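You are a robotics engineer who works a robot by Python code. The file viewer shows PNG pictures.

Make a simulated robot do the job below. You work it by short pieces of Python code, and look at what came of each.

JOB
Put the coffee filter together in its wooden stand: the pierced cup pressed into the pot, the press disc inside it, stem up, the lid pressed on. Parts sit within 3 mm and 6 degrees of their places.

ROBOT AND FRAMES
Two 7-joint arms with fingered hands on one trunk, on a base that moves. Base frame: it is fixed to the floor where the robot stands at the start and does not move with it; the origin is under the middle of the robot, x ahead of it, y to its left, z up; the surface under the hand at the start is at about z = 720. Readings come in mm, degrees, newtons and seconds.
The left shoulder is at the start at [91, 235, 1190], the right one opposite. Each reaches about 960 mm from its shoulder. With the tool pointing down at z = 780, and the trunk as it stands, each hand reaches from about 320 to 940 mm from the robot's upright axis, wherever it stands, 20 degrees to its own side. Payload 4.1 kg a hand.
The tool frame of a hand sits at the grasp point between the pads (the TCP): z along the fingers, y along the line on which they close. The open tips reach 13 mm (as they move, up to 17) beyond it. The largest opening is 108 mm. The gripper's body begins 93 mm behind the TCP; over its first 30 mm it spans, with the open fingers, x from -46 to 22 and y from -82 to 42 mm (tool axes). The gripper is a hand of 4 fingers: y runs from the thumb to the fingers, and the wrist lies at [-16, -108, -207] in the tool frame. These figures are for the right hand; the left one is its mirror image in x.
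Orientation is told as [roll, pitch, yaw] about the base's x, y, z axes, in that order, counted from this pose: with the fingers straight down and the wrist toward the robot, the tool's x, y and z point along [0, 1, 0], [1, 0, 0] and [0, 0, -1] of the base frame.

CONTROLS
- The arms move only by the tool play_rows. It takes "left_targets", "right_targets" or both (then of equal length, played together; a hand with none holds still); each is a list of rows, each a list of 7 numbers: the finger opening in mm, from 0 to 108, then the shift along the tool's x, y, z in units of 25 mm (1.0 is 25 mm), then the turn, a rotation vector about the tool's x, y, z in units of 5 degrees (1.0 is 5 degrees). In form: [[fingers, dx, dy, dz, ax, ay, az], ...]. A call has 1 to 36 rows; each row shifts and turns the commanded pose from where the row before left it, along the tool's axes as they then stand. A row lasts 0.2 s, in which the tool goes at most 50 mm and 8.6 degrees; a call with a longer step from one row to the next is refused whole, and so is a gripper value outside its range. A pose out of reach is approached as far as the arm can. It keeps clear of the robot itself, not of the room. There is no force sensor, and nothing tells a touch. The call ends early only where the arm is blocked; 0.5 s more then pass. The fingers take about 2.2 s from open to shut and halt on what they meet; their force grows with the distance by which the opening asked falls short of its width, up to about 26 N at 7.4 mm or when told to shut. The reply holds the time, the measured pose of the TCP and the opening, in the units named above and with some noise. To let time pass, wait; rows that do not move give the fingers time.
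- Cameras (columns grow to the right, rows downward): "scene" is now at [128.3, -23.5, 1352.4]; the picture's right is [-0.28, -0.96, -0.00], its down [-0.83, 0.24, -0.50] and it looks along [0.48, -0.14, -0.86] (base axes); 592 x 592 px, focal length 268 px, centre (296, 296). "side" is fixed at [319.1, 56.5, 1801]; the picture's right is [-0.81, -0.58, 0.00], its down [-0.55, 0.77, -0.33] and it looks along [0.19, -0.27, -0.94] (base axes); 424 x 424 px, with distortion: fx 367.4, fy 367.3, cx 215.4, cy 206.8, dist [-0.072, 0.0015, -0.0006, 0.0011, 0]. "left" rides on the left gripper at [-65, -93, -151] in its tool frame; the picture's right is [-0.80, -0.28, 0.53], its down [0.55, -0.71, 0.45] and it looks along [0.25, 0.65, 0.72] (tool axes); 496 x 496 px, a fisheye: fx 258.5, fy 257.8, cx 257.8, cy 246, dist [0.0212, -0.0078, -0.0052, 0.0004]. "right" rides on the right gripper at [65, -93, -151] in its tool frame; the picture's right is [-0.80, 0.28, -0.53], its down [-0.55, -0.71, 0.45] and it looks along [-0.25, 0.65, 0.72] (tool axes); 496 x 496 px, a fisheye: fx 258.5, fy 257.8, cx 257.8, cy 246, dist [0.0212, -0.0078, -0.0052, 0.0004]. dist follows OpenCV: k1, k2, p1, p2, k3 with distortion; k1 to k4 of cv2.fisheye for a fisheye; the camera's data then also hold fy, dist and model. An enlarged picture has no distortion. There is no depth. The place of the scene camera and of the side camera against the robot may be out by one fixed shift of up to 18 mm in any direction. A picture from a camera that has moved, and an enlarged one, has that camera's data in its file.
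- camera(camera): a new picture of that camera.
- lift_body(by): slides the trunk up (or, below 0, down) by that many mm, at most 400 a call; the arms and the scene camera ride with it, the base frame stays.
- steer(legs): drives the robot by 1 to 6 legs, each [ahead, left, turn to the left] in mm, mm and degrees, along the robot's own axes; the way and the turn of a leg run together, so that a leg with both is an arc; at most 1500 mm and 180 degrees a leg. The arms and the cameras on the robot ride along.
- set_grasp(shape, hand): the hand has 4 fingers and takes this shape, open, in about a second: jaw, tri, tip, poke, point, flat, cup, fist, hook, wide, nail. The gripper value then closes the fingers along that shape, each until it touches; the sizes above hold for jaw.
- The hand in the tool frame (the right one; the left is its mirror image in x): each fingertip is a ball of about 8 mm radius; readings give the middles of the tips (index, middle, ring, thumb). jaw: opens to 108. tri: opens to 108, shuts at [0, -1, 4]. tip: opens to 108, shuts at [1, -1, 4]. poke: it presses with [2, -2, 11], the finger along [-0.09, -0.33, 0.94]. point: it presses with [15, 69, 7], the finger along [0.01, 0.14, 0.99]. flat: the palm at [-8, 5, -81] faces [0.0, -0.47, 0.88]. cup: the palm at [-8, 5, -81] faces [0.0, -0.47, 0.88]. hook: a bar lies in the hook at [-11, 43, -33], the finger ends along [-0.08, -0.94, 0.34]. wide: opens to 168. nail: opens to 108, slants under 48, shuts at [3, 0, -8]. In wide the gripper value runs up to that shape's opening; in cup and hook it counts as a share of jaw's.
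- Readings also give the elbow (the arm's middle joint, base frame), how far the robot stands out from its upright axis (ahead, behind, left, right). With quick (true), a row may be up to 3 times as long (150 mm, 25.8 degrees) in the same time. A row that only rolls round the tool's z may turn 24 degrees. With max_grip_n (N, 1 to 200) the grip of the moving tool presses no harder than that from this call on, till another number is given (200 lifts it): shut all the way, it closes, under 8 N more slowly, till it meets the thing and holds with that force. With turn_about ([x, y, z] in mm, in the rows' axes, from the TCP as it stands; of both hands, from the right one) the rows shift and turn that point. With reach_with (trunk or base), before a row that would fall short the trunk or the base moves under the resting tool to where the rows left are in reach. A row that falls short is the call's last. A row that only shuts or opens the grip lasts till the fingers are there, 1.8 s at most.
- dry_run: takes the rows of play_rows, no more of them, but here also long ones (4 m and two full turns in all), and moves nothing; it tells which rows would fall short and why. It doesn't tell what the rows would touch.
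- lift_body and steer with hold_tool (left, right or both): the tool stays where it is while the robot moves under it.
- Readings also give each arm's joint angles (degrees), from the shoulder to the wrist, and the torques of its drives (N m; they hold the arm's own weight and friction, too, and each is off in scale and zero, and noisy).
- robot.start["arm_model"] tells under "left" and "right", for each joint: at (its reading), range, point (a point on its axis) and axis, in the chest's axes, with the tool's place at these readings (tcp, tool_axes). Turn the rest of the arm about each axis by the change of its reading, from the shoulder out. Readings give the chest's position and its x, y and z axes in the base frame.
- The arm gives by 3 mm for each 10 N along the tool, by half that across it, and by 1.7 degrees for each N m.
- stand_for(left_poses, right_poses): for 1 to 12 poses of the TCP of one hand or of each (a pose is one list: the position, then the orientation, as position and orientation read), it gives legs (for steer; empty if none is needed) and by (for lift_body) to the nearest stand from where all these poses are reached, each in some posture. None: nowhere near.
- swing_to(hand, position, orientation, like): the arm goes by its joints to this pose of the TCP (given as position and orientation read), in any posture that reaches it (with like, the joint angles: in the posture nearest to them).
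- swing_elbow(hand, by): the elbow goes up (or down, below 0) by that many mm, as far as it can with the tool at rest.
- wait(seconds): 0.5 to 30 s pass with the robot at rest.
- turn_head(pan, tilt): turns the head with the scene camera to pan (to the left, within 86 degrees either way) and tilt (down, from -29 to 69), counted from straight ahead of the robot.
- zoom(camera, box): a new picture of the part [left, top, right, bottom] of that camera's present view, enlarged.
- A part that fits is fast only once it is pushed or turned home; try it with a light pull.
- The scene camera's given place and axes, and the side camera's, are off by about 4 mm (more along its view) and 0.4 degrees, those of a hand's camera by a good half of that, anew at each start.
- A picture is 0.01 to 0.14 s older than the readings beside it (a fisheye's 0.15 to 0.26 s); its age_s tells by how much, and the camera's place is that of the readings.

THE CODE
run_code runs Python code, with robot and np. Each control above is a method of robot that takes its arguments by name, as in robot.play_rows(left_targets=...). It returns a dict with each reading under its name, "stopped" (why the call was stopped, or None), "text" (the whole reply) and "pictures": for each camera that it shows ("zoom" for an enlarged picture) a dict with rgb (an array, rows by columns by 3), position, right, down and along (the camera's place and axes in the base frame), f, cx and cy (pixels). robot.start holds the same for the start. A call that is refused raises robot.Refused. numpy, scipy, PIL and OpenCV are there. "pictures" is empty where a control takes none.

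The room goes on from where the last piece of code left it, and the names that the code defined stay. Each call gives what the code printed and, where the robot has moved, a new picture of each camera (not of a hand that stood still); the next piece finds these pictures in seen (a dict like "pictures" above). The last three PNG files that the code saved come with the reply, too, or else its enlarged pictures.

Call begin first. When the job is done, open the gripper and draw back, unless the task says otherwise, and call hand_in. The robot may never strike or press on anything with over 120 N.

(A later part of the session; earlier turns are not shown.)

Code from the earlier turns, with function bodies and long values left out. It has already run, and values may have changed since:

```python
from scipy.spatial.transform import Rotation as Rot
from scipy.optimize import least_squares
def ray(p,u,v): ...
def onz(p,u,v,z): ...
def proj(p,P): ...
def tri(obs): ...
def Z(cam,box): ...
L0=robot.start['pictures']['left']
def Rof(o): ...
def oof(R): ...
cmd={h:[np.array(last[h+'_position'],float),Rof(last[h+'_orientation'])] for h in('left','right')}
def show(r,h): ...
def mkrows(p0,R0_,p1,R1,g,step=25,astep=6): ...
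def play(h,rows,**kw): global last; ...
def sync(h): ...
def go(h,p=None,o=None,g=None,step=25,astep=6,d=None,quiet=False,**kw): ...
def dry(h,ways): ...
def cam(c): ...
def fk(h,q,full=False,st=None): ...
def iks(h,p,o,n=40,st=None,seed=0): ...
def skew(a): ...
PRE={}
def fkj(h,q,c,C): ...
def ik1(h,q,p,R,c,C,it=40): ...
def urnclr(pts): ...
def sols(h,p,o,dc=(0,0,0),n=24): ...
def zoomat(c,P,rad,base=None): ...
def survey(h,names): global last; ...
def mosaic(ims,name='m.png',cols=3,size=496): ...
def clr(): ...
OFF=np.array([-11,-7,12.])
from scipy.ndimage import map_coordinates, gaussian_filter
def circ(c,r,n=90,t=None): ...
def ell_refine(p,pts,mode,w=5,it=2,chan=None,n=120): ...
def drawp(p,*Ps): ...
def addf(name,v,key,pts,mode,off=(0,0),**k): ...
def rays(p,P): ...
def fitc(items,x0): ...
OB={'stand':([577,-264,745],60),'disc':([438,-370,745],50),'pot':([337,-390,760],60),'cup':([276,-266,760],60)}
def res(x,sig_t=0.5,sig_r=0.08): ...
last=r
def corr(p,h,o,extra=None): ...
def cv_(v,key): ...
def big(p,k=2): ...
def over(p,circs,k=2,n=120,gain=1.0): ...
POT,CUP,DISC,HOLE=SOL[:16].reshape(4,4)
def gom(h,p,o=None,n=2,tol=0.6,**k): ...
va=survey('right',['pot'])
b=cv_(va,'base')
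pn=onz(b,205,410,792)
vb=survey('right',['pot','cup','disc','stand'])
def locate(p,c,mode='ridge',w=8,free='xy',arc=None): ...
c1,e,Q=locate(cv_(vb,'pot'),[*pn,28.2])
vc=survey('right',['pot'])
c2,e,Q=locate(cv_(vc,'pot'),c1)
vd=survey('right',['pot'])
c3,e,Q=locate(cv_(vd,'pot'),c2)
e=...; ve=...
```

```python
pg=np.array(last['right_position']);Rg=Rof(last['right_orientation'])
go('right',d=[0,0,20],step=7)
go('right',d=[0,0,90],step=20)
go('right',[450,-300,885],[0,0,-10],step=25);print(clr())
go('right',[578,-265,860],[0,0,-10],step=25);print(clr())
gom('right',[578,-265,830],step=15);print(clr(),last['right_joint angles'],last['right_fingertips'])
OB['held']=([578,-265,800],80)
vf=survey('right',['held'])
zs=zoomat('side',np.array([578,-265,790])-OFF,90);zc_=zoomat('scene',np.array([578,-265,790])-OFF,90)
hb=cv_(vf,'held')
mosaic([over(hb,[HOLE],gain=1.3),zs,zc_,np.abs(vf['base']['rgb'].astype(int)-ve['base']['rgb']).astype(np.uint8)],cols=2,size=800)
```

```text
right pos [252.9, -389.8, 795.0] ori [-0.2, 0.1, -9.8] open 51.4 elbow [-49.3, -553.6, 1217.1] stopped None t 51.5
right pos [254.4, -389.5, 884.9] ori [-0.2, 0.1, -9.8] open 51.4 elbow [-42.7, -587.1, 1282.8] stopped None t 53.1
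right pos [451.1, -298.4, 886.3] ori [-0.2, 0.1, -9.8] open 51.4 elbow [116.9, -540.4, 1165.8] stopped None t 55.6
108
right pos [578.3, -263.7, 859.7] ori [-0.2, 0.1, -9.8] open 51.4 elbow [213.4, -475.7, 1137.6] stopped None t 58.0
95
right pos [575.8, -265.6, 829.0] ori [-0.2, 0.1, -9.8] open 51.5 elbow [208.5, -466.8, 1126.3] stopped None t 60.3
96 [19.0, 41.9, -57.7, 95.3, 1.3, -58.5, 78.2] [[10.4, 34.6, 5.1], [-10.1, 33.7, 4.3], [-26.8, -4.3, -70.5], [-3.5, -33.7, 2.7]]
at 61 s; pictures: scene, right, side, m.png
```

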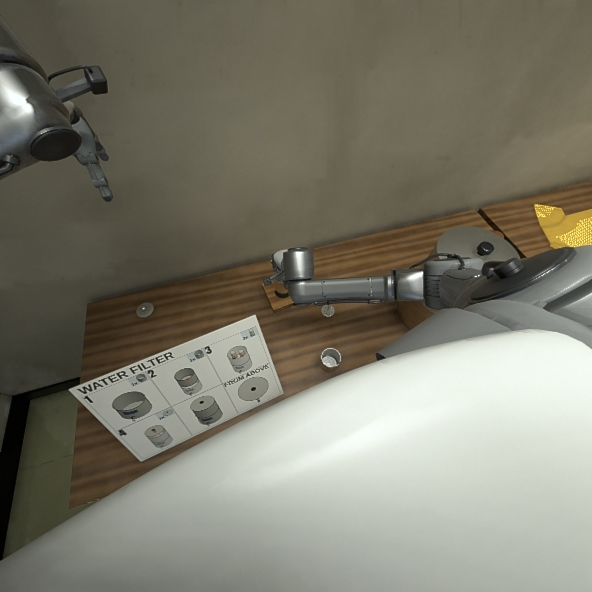

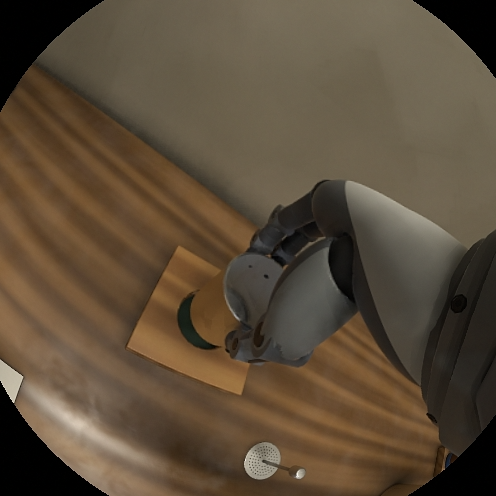

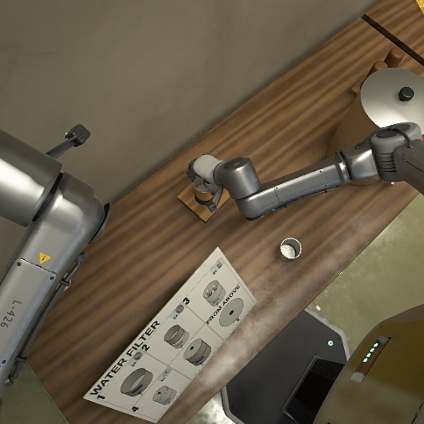

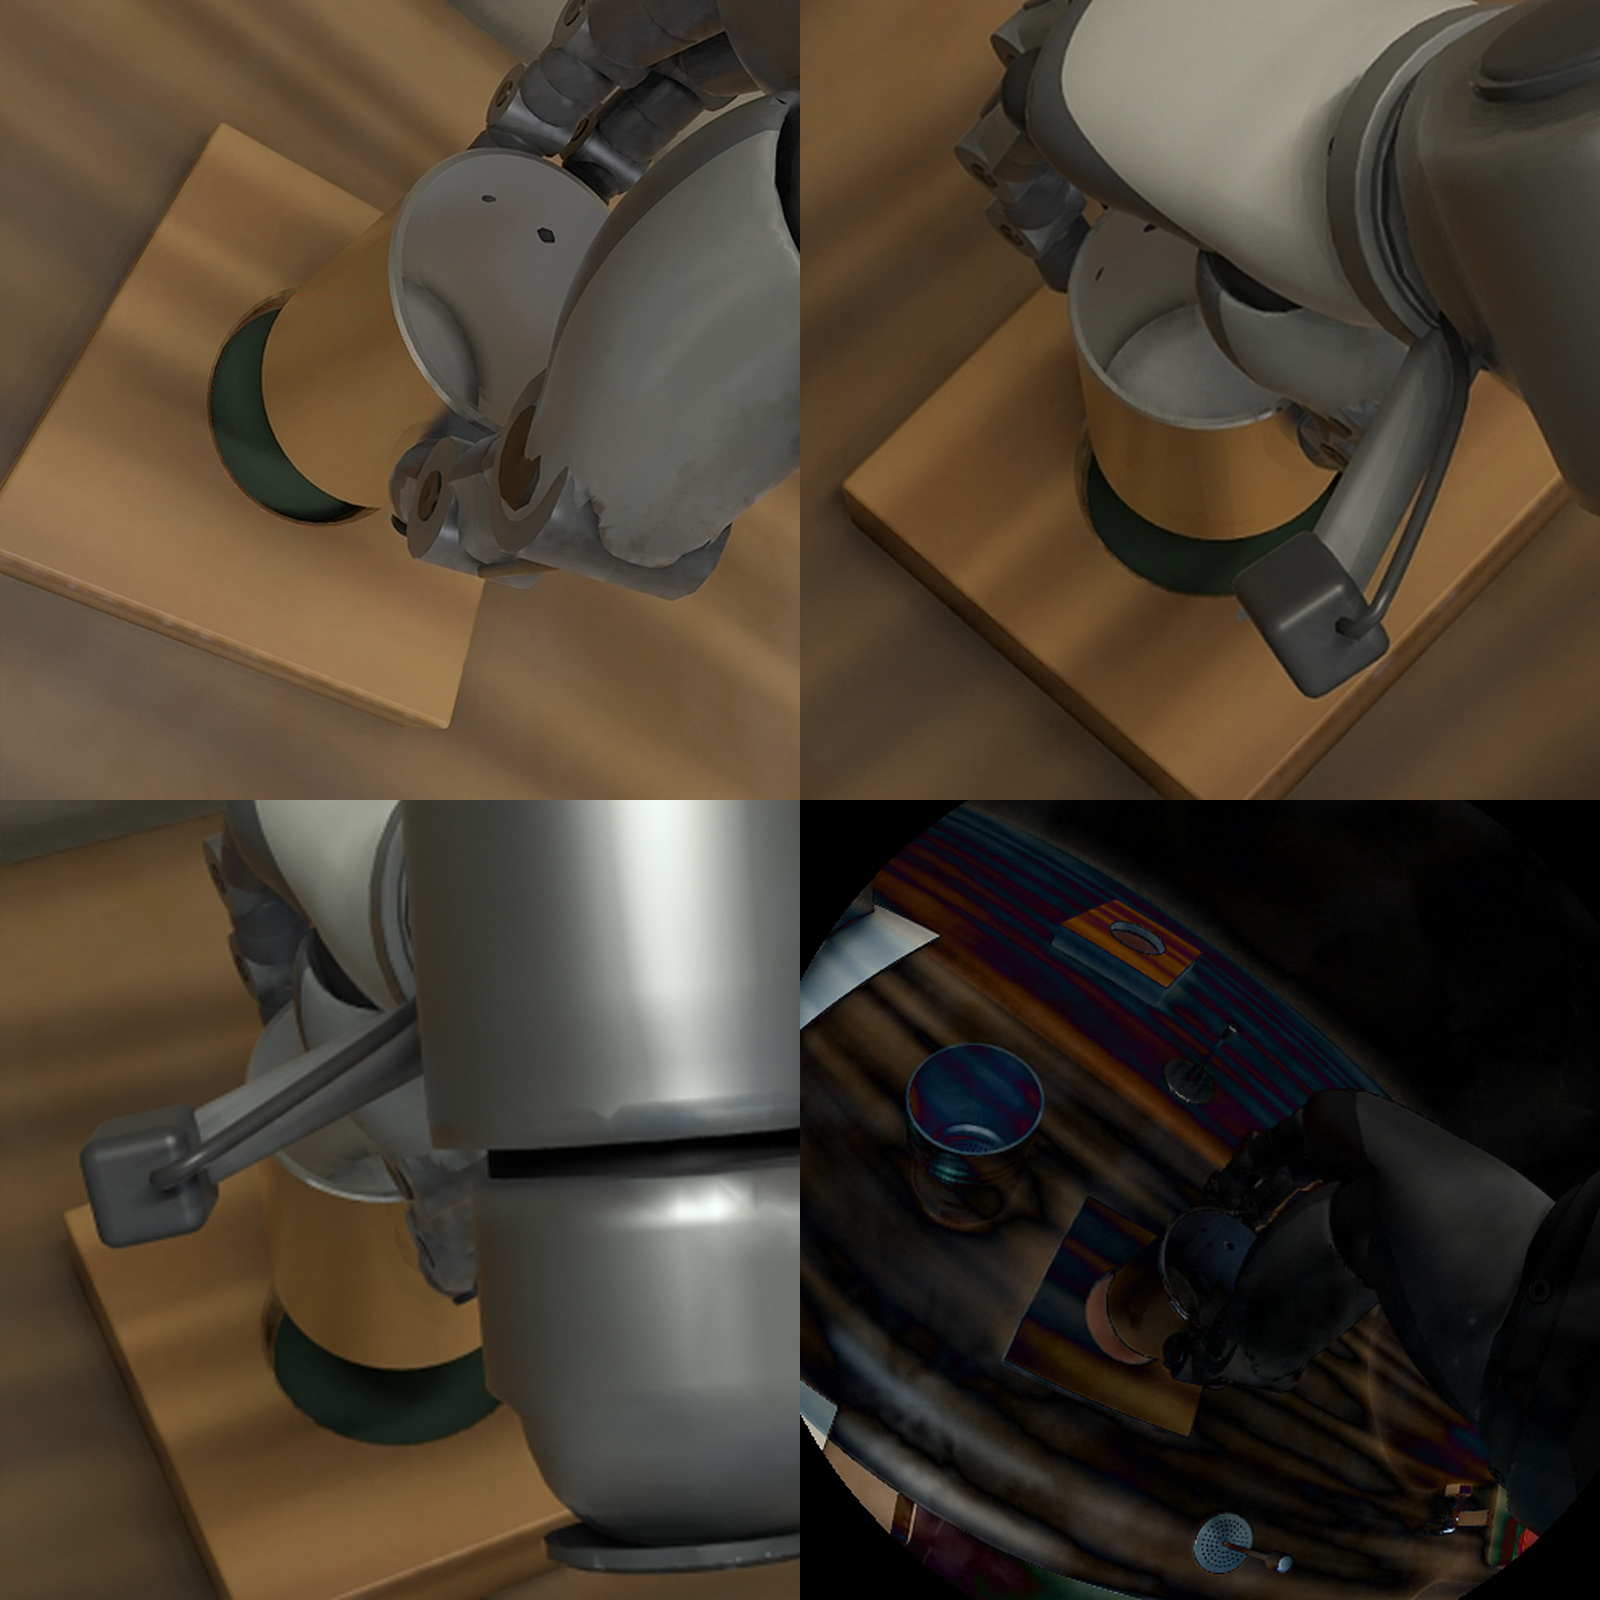

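```python
def meas_pot(v,zb,key='held',arc=((70,200),)):
    hb=cv_(v,key)
    h_,e1,Q1=locate(hb,HOLE,'in_dark',w=6,arc=arc)
    p0=v['p']
    b_,e2,Q2=locate(hb,[p0[0],p0[1],zb,28.3],'in_bright',w=7,arc=arc)
    r_,e3,Q3=locate(hb,[p0[0],p0[1],zb+70.3,28.2],'ridge',w=7,arc=((-10,170),))
    print('hole',h_,e1,'\nfoot',b_,e2,'\nrim',r_,e3)
    return hb,(Q1,Q2,Q3),h_,b_,r_
# reference: the pot on the table, in the grip
p=cv_(ve,'pot')
print('table foot',locate(p,[252,-388,722.5,28.3],'edge',w=6,arc=((60,200),))[:2],locate(p,[252,-388,722.5,28.3],'edge',w=6,arc=((60,200),),free='xyr')[:2])
p=cv_(vc,'pot')
print('table foot (from 820)',locate(p,[253,-388.4,722.5,28.3],'edge',w=6,arc=((60,220),),free='xyr')[:2], locate(p,c2,free='xyz')[:2])
hb,Qs,h_,b_,r_=meas_pot(vf,722.5+vf['p'][2]-pg[2])
print('tcp',vf['p'],'grasp tcp',pg)
mosaic([drawp(big(hb),*[q*2+.5 for q in Qs])],cols=1,size=992)
```

```text
table foot (array([ 253.24, -387.43,  722.5 ,   28.3 ]), (0.21, 69)) (array([ 253.04, -387.17,  722.5 ,   28.04]), (0.2, 69))
table foot (from 820) (array([ 253.16, -388.58,  722.5 ,   28.61]), (0.18, 72)) (array([ 253.84, -389.2 ,  790.23,   28.2 ]), (0.1, 94))
hole [ 579.27 -264.22  744.66   30.45] (0.19, 63) 
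foot [ 577.25 -265.45  776.3    28.3 ] (0.15, 64) 
rim [ 574.8  -264.99  846.6    28.2 ] (0.21, 71)
tcp [ 576.  -265.6  829. ] grasp tcp [ 252.5 -388.7  775.2]
at 61 s; pictures: m.png
```

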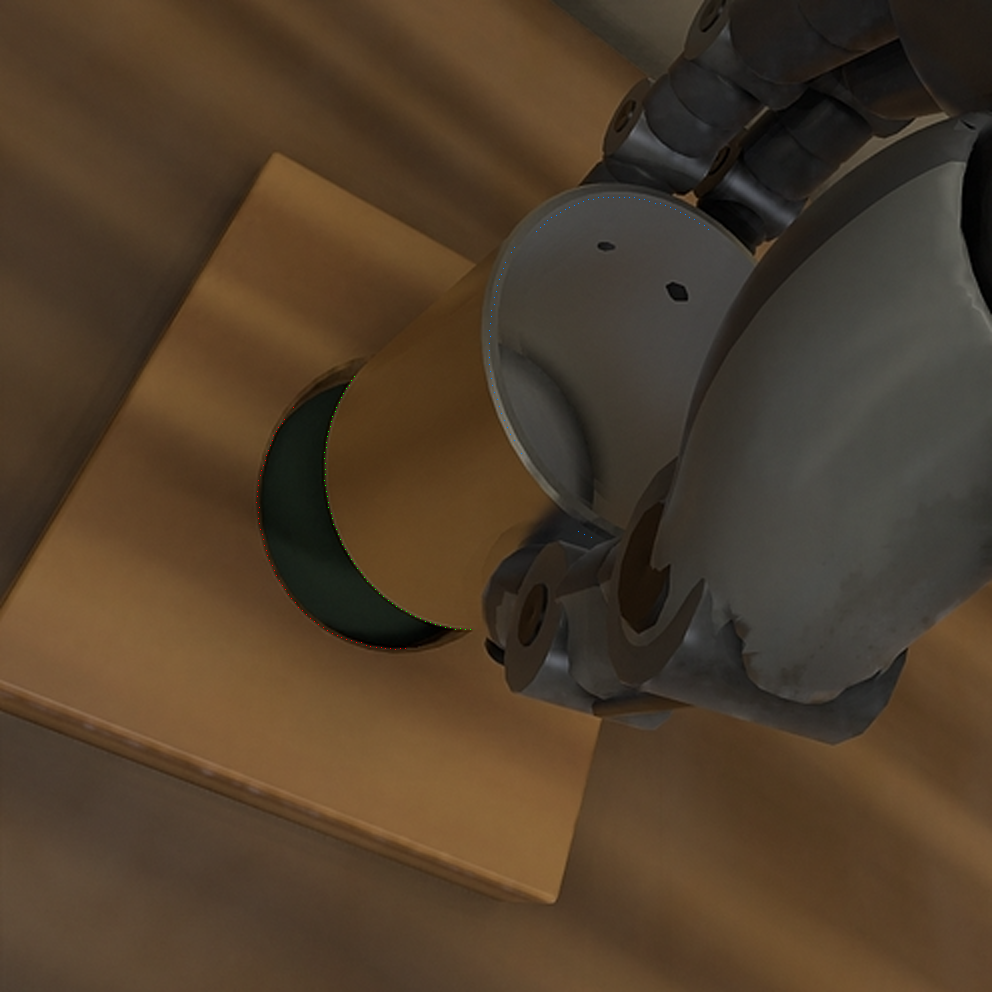

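```python
go('right',d=[1.8,1.2,-25],step=9)
OB['held']=([578,-265,775],65)
vg=survey('right',['held'])
hb,Qs,h_,b_,r_=meas_pot(vg,722.5+vg['p'][2]-pg[2])
zs=zoomat('side',np.array([578,-265,765])-OFF,70);zc_=zoomat('scene',np.array([578,-265,765])-OFF,70)
mosaic([drawp(big(hb),*[q*2+.5 for q in Qs]),zs,zc_],cols=3,size=660)
```

```text
right pos [578.3, -265.9, 804.8] ori [-0.2, 0.2, -9.8] open 51.2 elbow [209.7, -457.8, 1118.7] stopped None t 61.9
hole [ 578.33 -264.4   744.66   30.45] (0.2, 61) 
foot [ 578.75 -265.85  751.1    28.3 ] (0.13, 65) 
rim [ 576.09 -265.53  821.4    28.2 ] (0.2, 59)
at 62 s; pictures: scene, right, side, m.png
```

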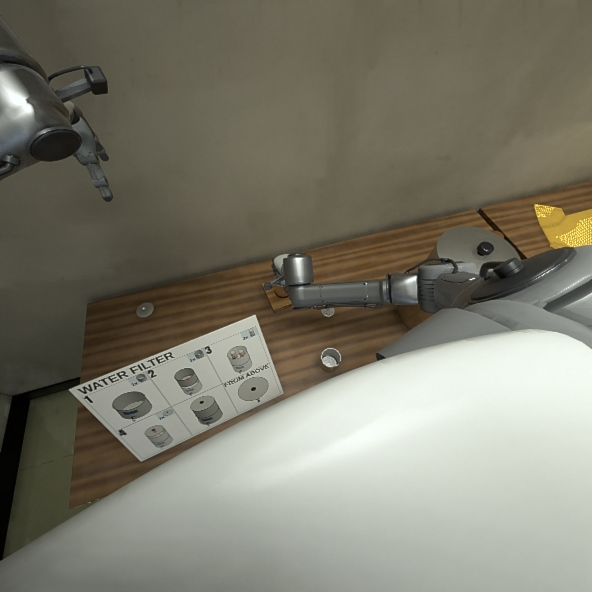

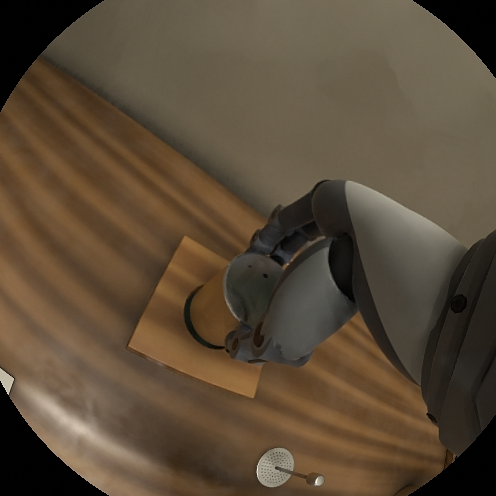

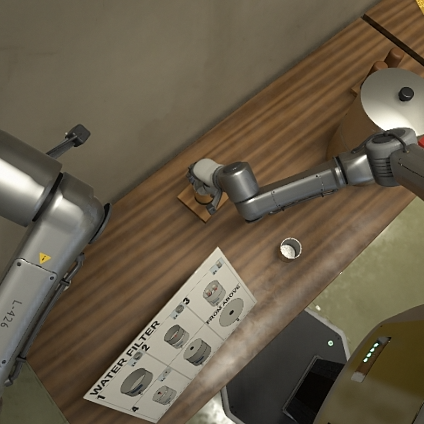

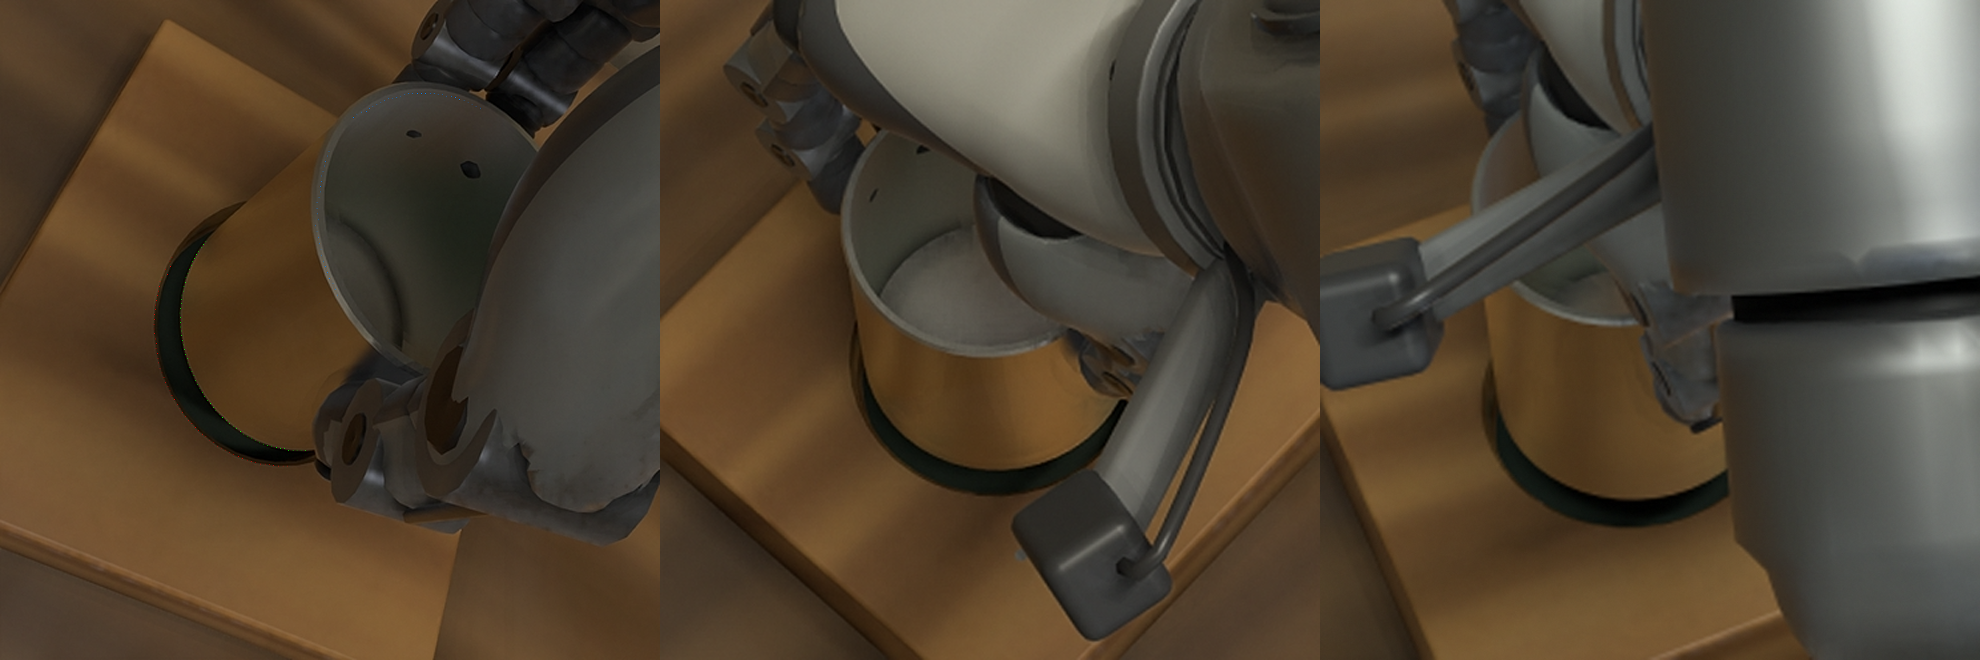

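```python
go('right',d=[-0.5,1.5,-2],step=3)
vh=survey('right',['held'])
hb,Qs,h_,b_,r_=meas_pot(vh,722.5+vh['p'][2]-pg[2])
ims=[hb]
e=h_[:2]-b_[:2];print(e)
if np.linalg.norm(e)<1.3:
    go('right',d=[e[0]*.6,e[1]*.6,-8],step=3)
    vi=survey('right',['held']);ims.append(vi['held']);print(last['right_fingertips'],last['right_joint torques'])
mosaic(ims,cols=2,size=800)
```

```text
right pos [578.2, -264.7, 802.7] ori [-0.2, 0.1, -9.8] open 51.2 elbow [210.7, -455.9, 1117.3] stopped None t 63.1
hole [ 579.63 -264.15  744.66   30.45] (0.21, 62) 
foot [ 578.85 -263.76  750.     28.3 ] (0.15, 65) 
rim [ 576.38 -263.41  820.3    28.2 ] (0.19, 59)
[ 0.78 -0.39]
right pos [578.6, -264.5, 795.5] ori [-0.2, 0.1, -9.8] open 51.5 elbow [209.9, -450.2, 1114.2] stopped None t 64.8
[[10.0, 33.5, 4.5], [-9.2, 35.3, 3.3], [-26.8, -4.3, -70.5], [-3.5, -33.7, 2.7]] [12.93, 7.92, 6.8, 6.46, -1.41, 0.19, 0.06]
at 65 s; pictures: scene, right, side, m.png
```

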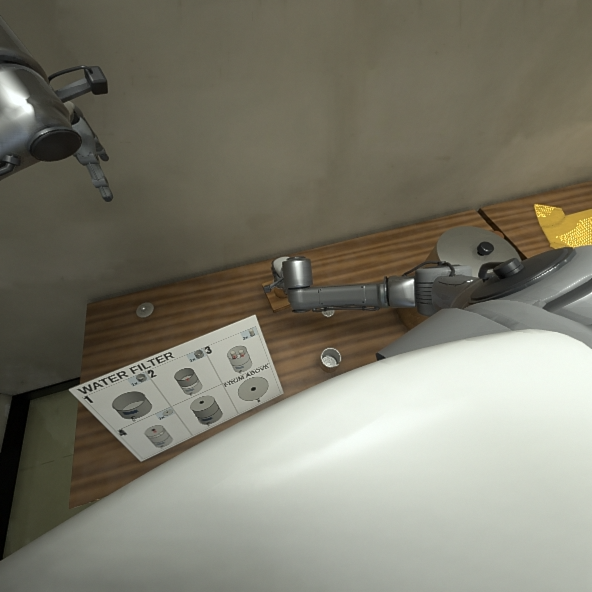

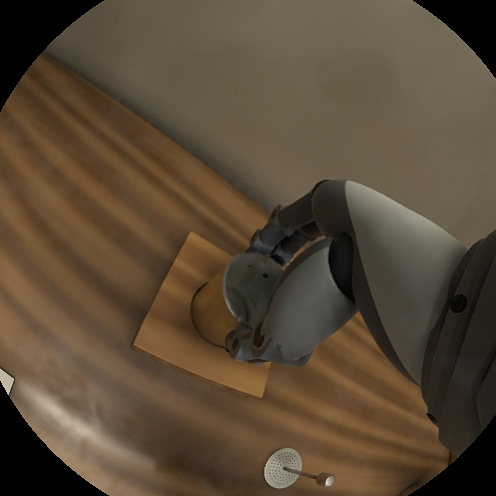

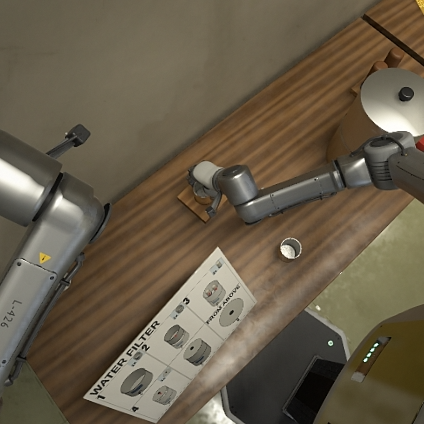

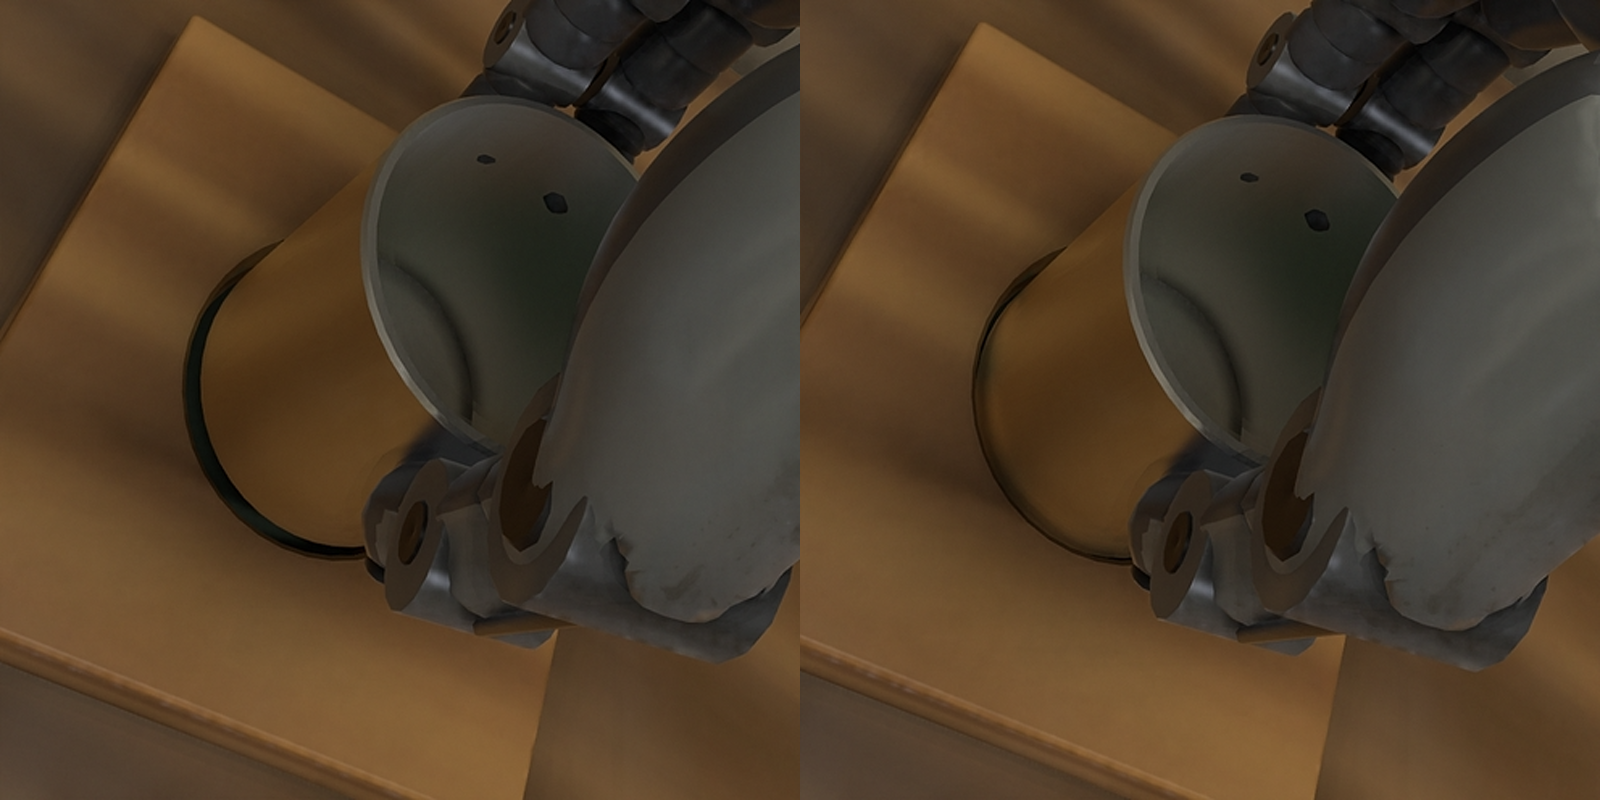

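```python
def Jac(h):
    P,Rt,pts,J=fkj(h,np.array(last[h+'_joint angles']),np.array(last['chest position']),np.array(last['chest axes']).T)
    return J[:3]*180/np.pi/1000
def creep(h,n,dz,t0=None,stopF=None):
    t0=np.array(last[h+'_joint torques']) if t0 is None else t0
    for i in range(n):
        r=go(h,d=[0,0,dz],quiet=True)
        tq=np.array(r[h+'_joint torques']);J=Jac(h);W=np.diag([1,1,1.5,2,6,10,10.])
        f=np.linalg.lstsq(W@J.T,W@(tq-t0),rcond=None)[0]
        print('cmd z %.1f'%cmd[h][0][2],r[h+'_position'],r[h+'_orientation'],'F',f.round(1),'tq',tq,'open',r[h+'_opening'])
        if r['stopped'] or (stopF and abs(f[2])>stopF): break
    return t0
creep('right',5,-1.8,stopF=9)
vj=survey('right',['held']);print(last['right_fingertips'])
mosaic([vi['held'],vj['held']],cols=2,size=800)
```

```text
cmd z 792.4 [577.1, -263.3, 791.7] [-0.2, 0.1, -9.8] F [ 0.5 -0.4 -0.4] tq [13.31  7.5   6.78  6.14 -1.45  0.1   0.06] open 51.6
cmd z 790.6 [578.0, -264.8, 791.3] [-0.2, 0.1, -9.8] F [-0.1 -0.2  0.9] tq [14.14  8.02  7.54  6.67 -1.37  0.18 -0.06] open 51.6
cmd z 788.8 [579.0, -263.6, 789.9] [-0.2, 0.1, -9.8] F [ 1.1  0.  -1.2] tq [12.8   7.51  7.29  6.16 -1.36  0.24  0.01] open 51.6
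cmd z 787.0 [576.7, -264.0, 787.0] [-0.2, 0.0, -9.8] F [ 1.   0.2 -4.4] tq [11.18  7.22  5.91  5.4  -1.03  0.18  0.01] open 51.1
cmd z 785.2 [577.7, -263.7, 786.3] [-0.2, -0.2, -9.8] F [ 2.2 -0.2 -8.6] tq [11.53  7.01  5.33  4.23 -0.47  0.   -0.05] open 51.2
[[10.3, 34.1, 3.6], [-9.7, 33.8, 4.9], [-26.8, -4.3, -70.5], [-3.5, -33.7, 2.7]]
at 69 s; pictures: scene, right, side, m.png
```

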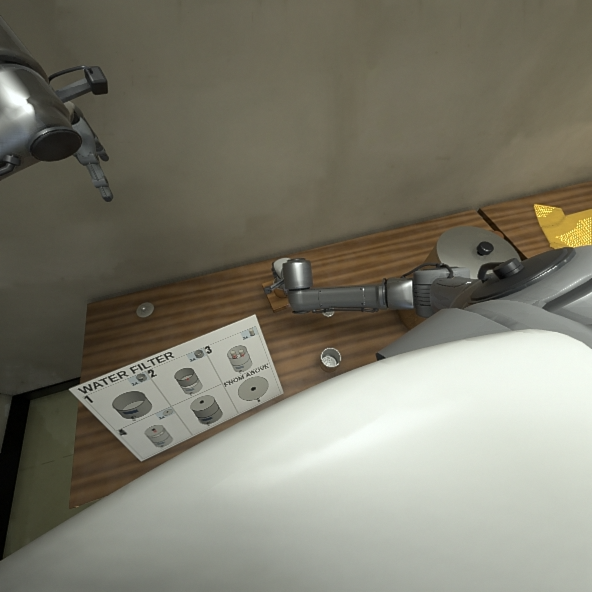

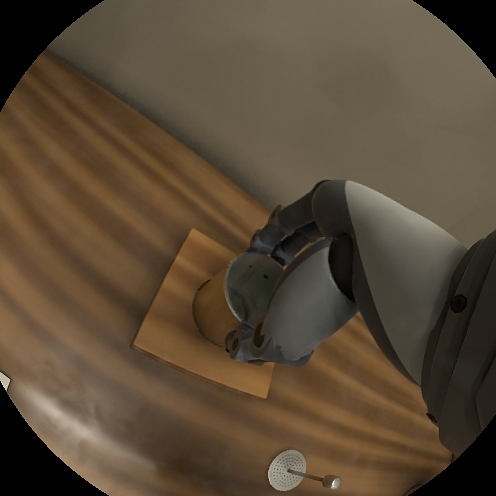

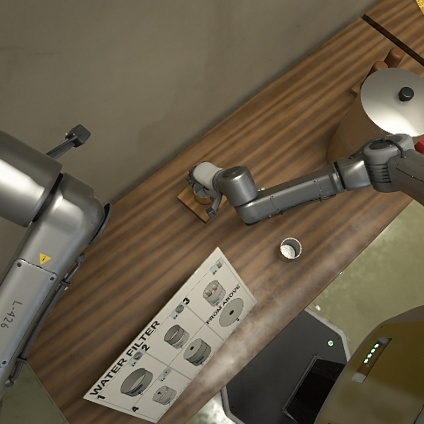

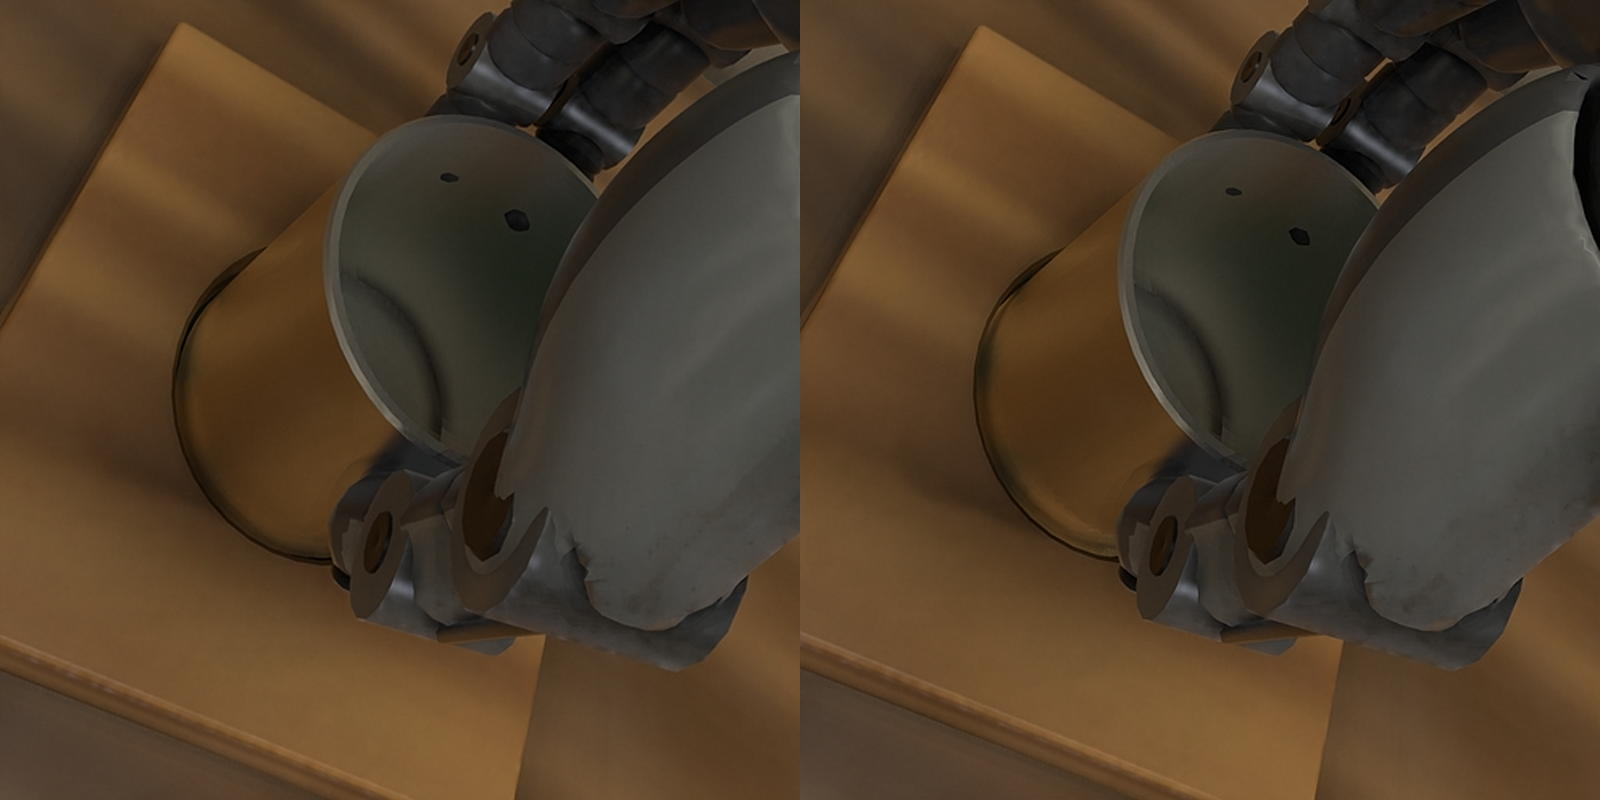

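```python
go('right',d=[0,0,2.5],quiet=True)
go('right',g=60,quiet=True)
go('right',g=88)
go('right',d=[0,0,60],step=15)
OB['top']=([578.5,-264.8,790],60)
w1=survey('right',['top'])
POT2=np.array([578.5,-264.8,805,28.2])
print(locate(cv_(w1,'top'),POT2)[:2],locate(cv_(w1,'top'),POT2,free='xyz')[:2])
go('right',[560,-290,900],[0,0,-10])
w2=survey('right',['top'])
go('right',[440,-330,900],[0,0,-10])
w3=survey('right',['top','cup'])
zs=zoomat('side',np.array([578,-265,780])-OFF,70);zc_=zoomat('scene',np.array([578,-265,780])-OFF,70)
it=[]
for w in (w1,w2,w3):
    p=cv_(w,'top');c_,e,Q=locate(p,POT2);print(c_,e);it.append((0,p,0,Q))
print(fitc(it,POT2))
print('cup',locate(cv_(w3,'cup'),CUP)[:2])
mosaic([over(cv_(w,'top'),[POT2,HOLE],gain=1.3) for w in (w1,w2,w3)]+[zs,zc_],cols=3,size=660)
```

```text
right pos [577.0, -264.8, 784.5] ori [-0.2, 0.1, -9.8] open 88.1 elbow [211.2, -447.7, 1111.0] stopped None t 72.2
right pos [577.5, -261.6, 847.6] ori [-0.2, 0.1, -9.8] open 88.6 elbow [215.7, -474.6, 1131.0] stopped None t 73.5
(array([ 578.26, -263.23,  805.  ,   28.2 ]), (0.27, 85)) (array([ 579.84, -264.27,  802.42,   28.2 ]), (0.15, 98))
right pos [561.6, -291.5, 901.0] ori [-0.2, 0.0, -9.8] open 88.6 elbow [198.4, -512.0, 1162.7] stopped None t 74.9
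right pos [439.6, -329.1, 900.0] ori [-0.1, 0.0, -9.8] open 88.7 elbow [98.5, -561.1, 1195.8] stopped None t 77.0
[ 578.26 -263.23  805.     28.2 ] (0.27, 85)
[ 579.66 -263.1   805.     28.2 ] (0.1, 112)
[ 576.53 -263.51  805.     28.2 ] (0.21, 109)
(array([ 580.97, -264.07,  800.28,   28.59]), np.float64(0.5675110697929817))
cup (array([ 277.51, -266.17,  793.86,   28.06]), (0.11, 116))
at 78 s; pictures: scene, right, side, m.png
```

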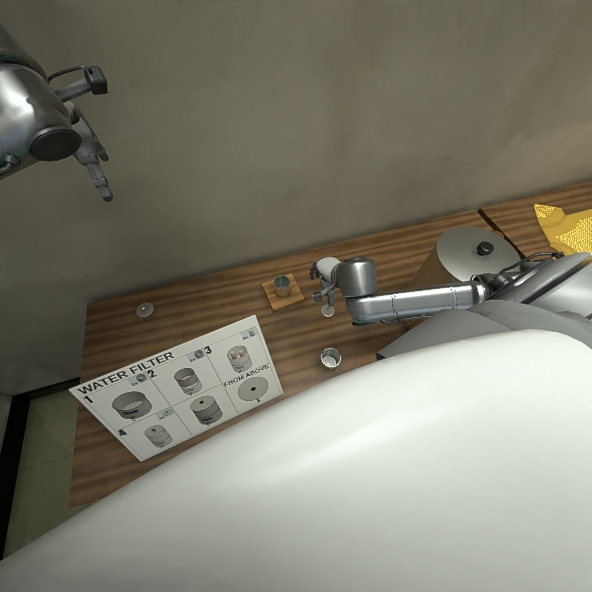

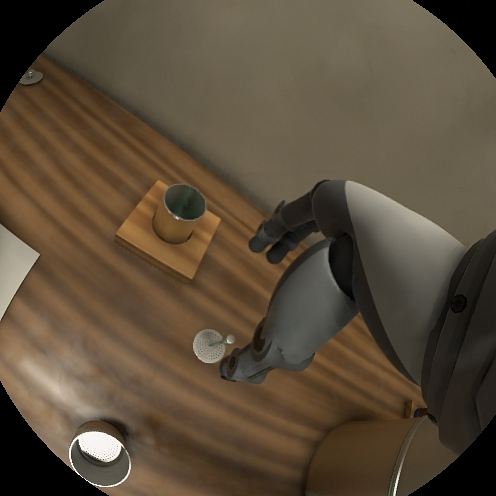

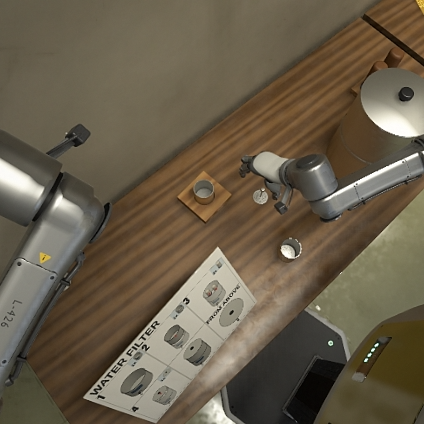

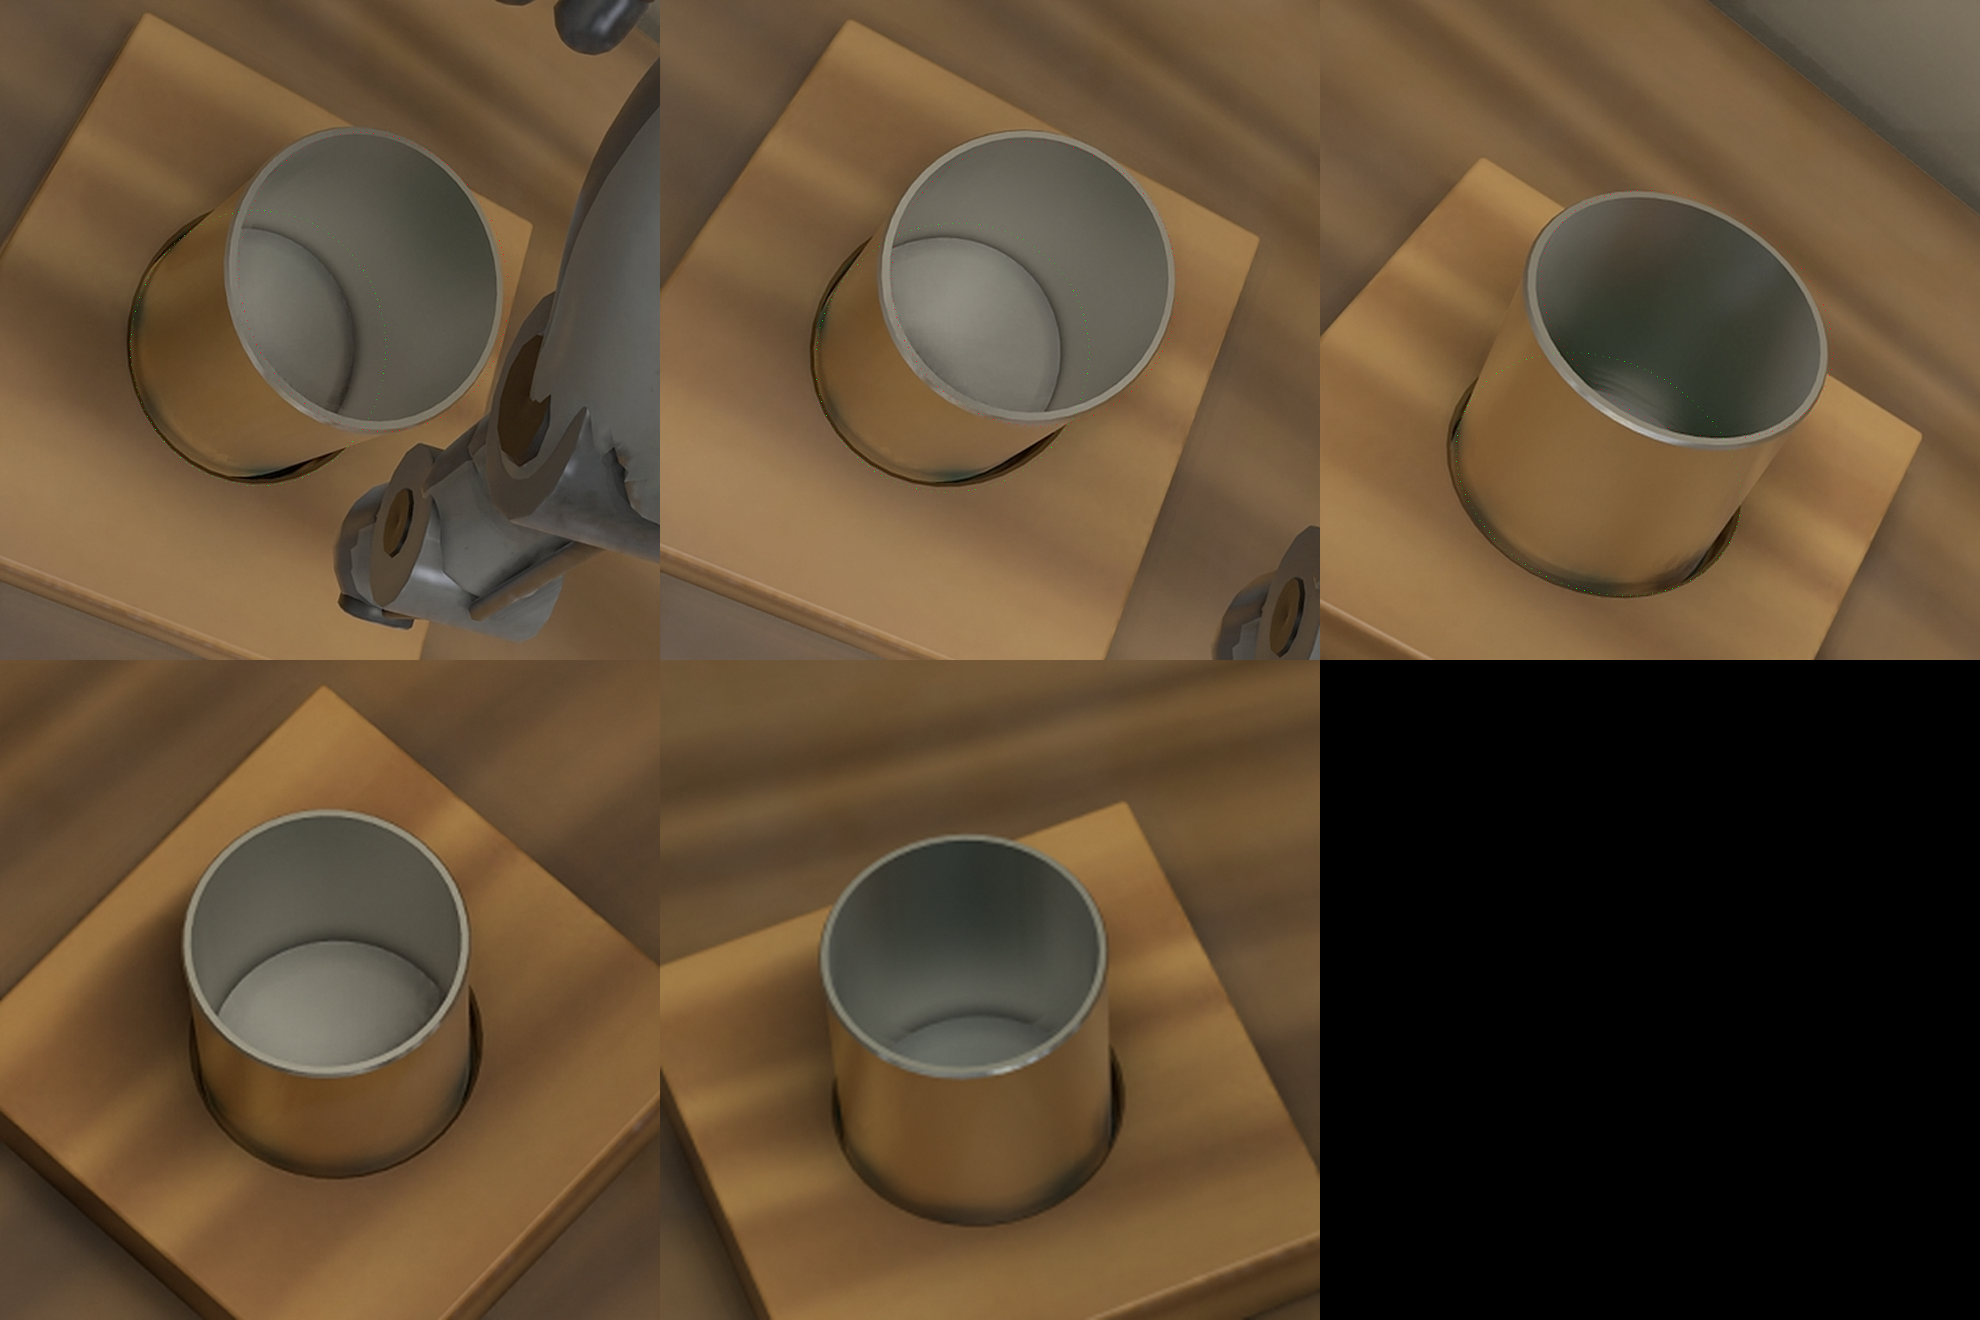

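```python
b=cv_(w3,'base');print('sheet base corner',onz(b,39,255,722))
print('base plate',onz(seen['left'] if 'left' in seen else L0,463,397,722) if 'left' in seen else '')
Lb=cam('left');print([onz(Lb,u,v,722).round() for u,v in [(463,397),(306,453),(251,336),(400,315),(306,353)]])
TR=np.array([417,-109,995.]);TL=np.array([450,310,1004.]);BR=np.array([262,-96,720.]);BL=np.array([295,323,720.])
SH=np.array([BR+(BL-BR)*a+(TR-BR)*b_+(TL-BL-TR+BR)*a*b_ for a in np.linspace(0,1,15) for b_ in np.linspace(0,1,10)])
SH=np.vstack([SH,[[x,y,z] for x in (440,) for y in np.linspace(-100,310,10) for z in (730,800,870,940)]])
WN=np.array([0.976,-0.216,0]);WD=WN@np.array([780,-225,0])
def wallclr(P): return WD-np.atleast_2d(P)@WN
def armpts(h,pts,P,R):
    s_=-1 if h=='left' else 1
    arm=np.vstack([a+np.linspace(0,1,10)[:,None]*(b_-a) for a,b_ in [(pts[1],pts[3]),(pts[3],pts[4]),(pts[4],pts[5]),(pts[5],pts[6])]])
    hand=P+np.array([[s_*65,-93,-151],[0,70,5],[0,-65,5],[s_*-28,70,0],[s_*-15,-20,-100],[s_*-15,-60,-150],[0,40,-80]])@R.T
    return arm,hand
def leftclr(q):
    P,R,pts,J=fkj('left',np.array(q,float),np.array(last['chest position']),np.array(last['chest axes']).T)
    arm,hand=armpts('left',pts,P,R)
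    ds=lambda X:np.linalg.norm(X[:,None]-SH[None],axis=2).min()
    return dict(sheet_arm=round(ds(arm)),sheet_hand=round(ds(hand)),wall_arm=round(wallclr(arm).min()),wall_hand=round(wallclr(hand).min()),table=round(min(hand[:,2].min(),arm[:,2].min()-50)-721),ymin=round(min(hand[:,1].min(),arm[:,1].min()-50)))
print(leftclr(last['left_joint angles']),last['left_joint angles'])
CAMT=np.array([-65,-93,-151.]);CA=np.array([[-0.80,-0.28,0.53],[0.55,-0.71,0.45],[0.25,0.65,0.72]])
tgt=np.array([579,-265,830.]);out=[]
c=np.array(last['chest position']);C=np.array(last['chest axes']).T
for cp in ([560,0,930],[600,0,930],[560,0,900]):
  for yaw in (-90,-70,-50):
    for tilt in (0,20,40):
      for roll in (-30,0,30):
        R=Rot.from_euler('z',yaw,degrees=True).as_matrix()@Rof([roll,-tilt,0]);P=np.array(cp)-R@CAMT
        d=CA@(R.T@(tgt-cp));uv=258*np.arctan2(np.hypot(d[0],d[1]),d[2])*d[:2]/np.hypot(d[0],d[1])+[258,246]
        if not(290<uv[0]<420 and 110<uv[1]<380):continue
        q,pts=ik1('left',np.array(last['left_joint angles']),P,R,c,C)
        if q is None: continue
        rg=PRE['left'][6];k=leftclr(q);mg=min((q-rg[:,0]).min(),(rg[:,1]-q).min())
        if mg>8 and k['sheet_arm']>110 and k['table']>50: print(cp,yaw,tilt,roll,P.round(),oof(R).round(),uv.round(),q.round(),k)
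```

```text
sheet base corner [ 458.88 -114.49  722.  ]
base plate [ 457.69 -120.7   722.  ]
[array([ 458., -121.,  722.]), array([500., 298., 722.]), array([901., 344., 722.]), array([731., -81., 722.]), array([770., 193., 722.])]
{'sheet_arm': 361, 'sheet_hand': 317, 'wall_arm': 240, 'wall_hand': 94, 'table': 540, 'ymin': -34} [73.4, 35.6, -57.5, 109.5, 47.1, -97.6, 78.2]
at 78 s; pictures: none, as the robot has not moved
```

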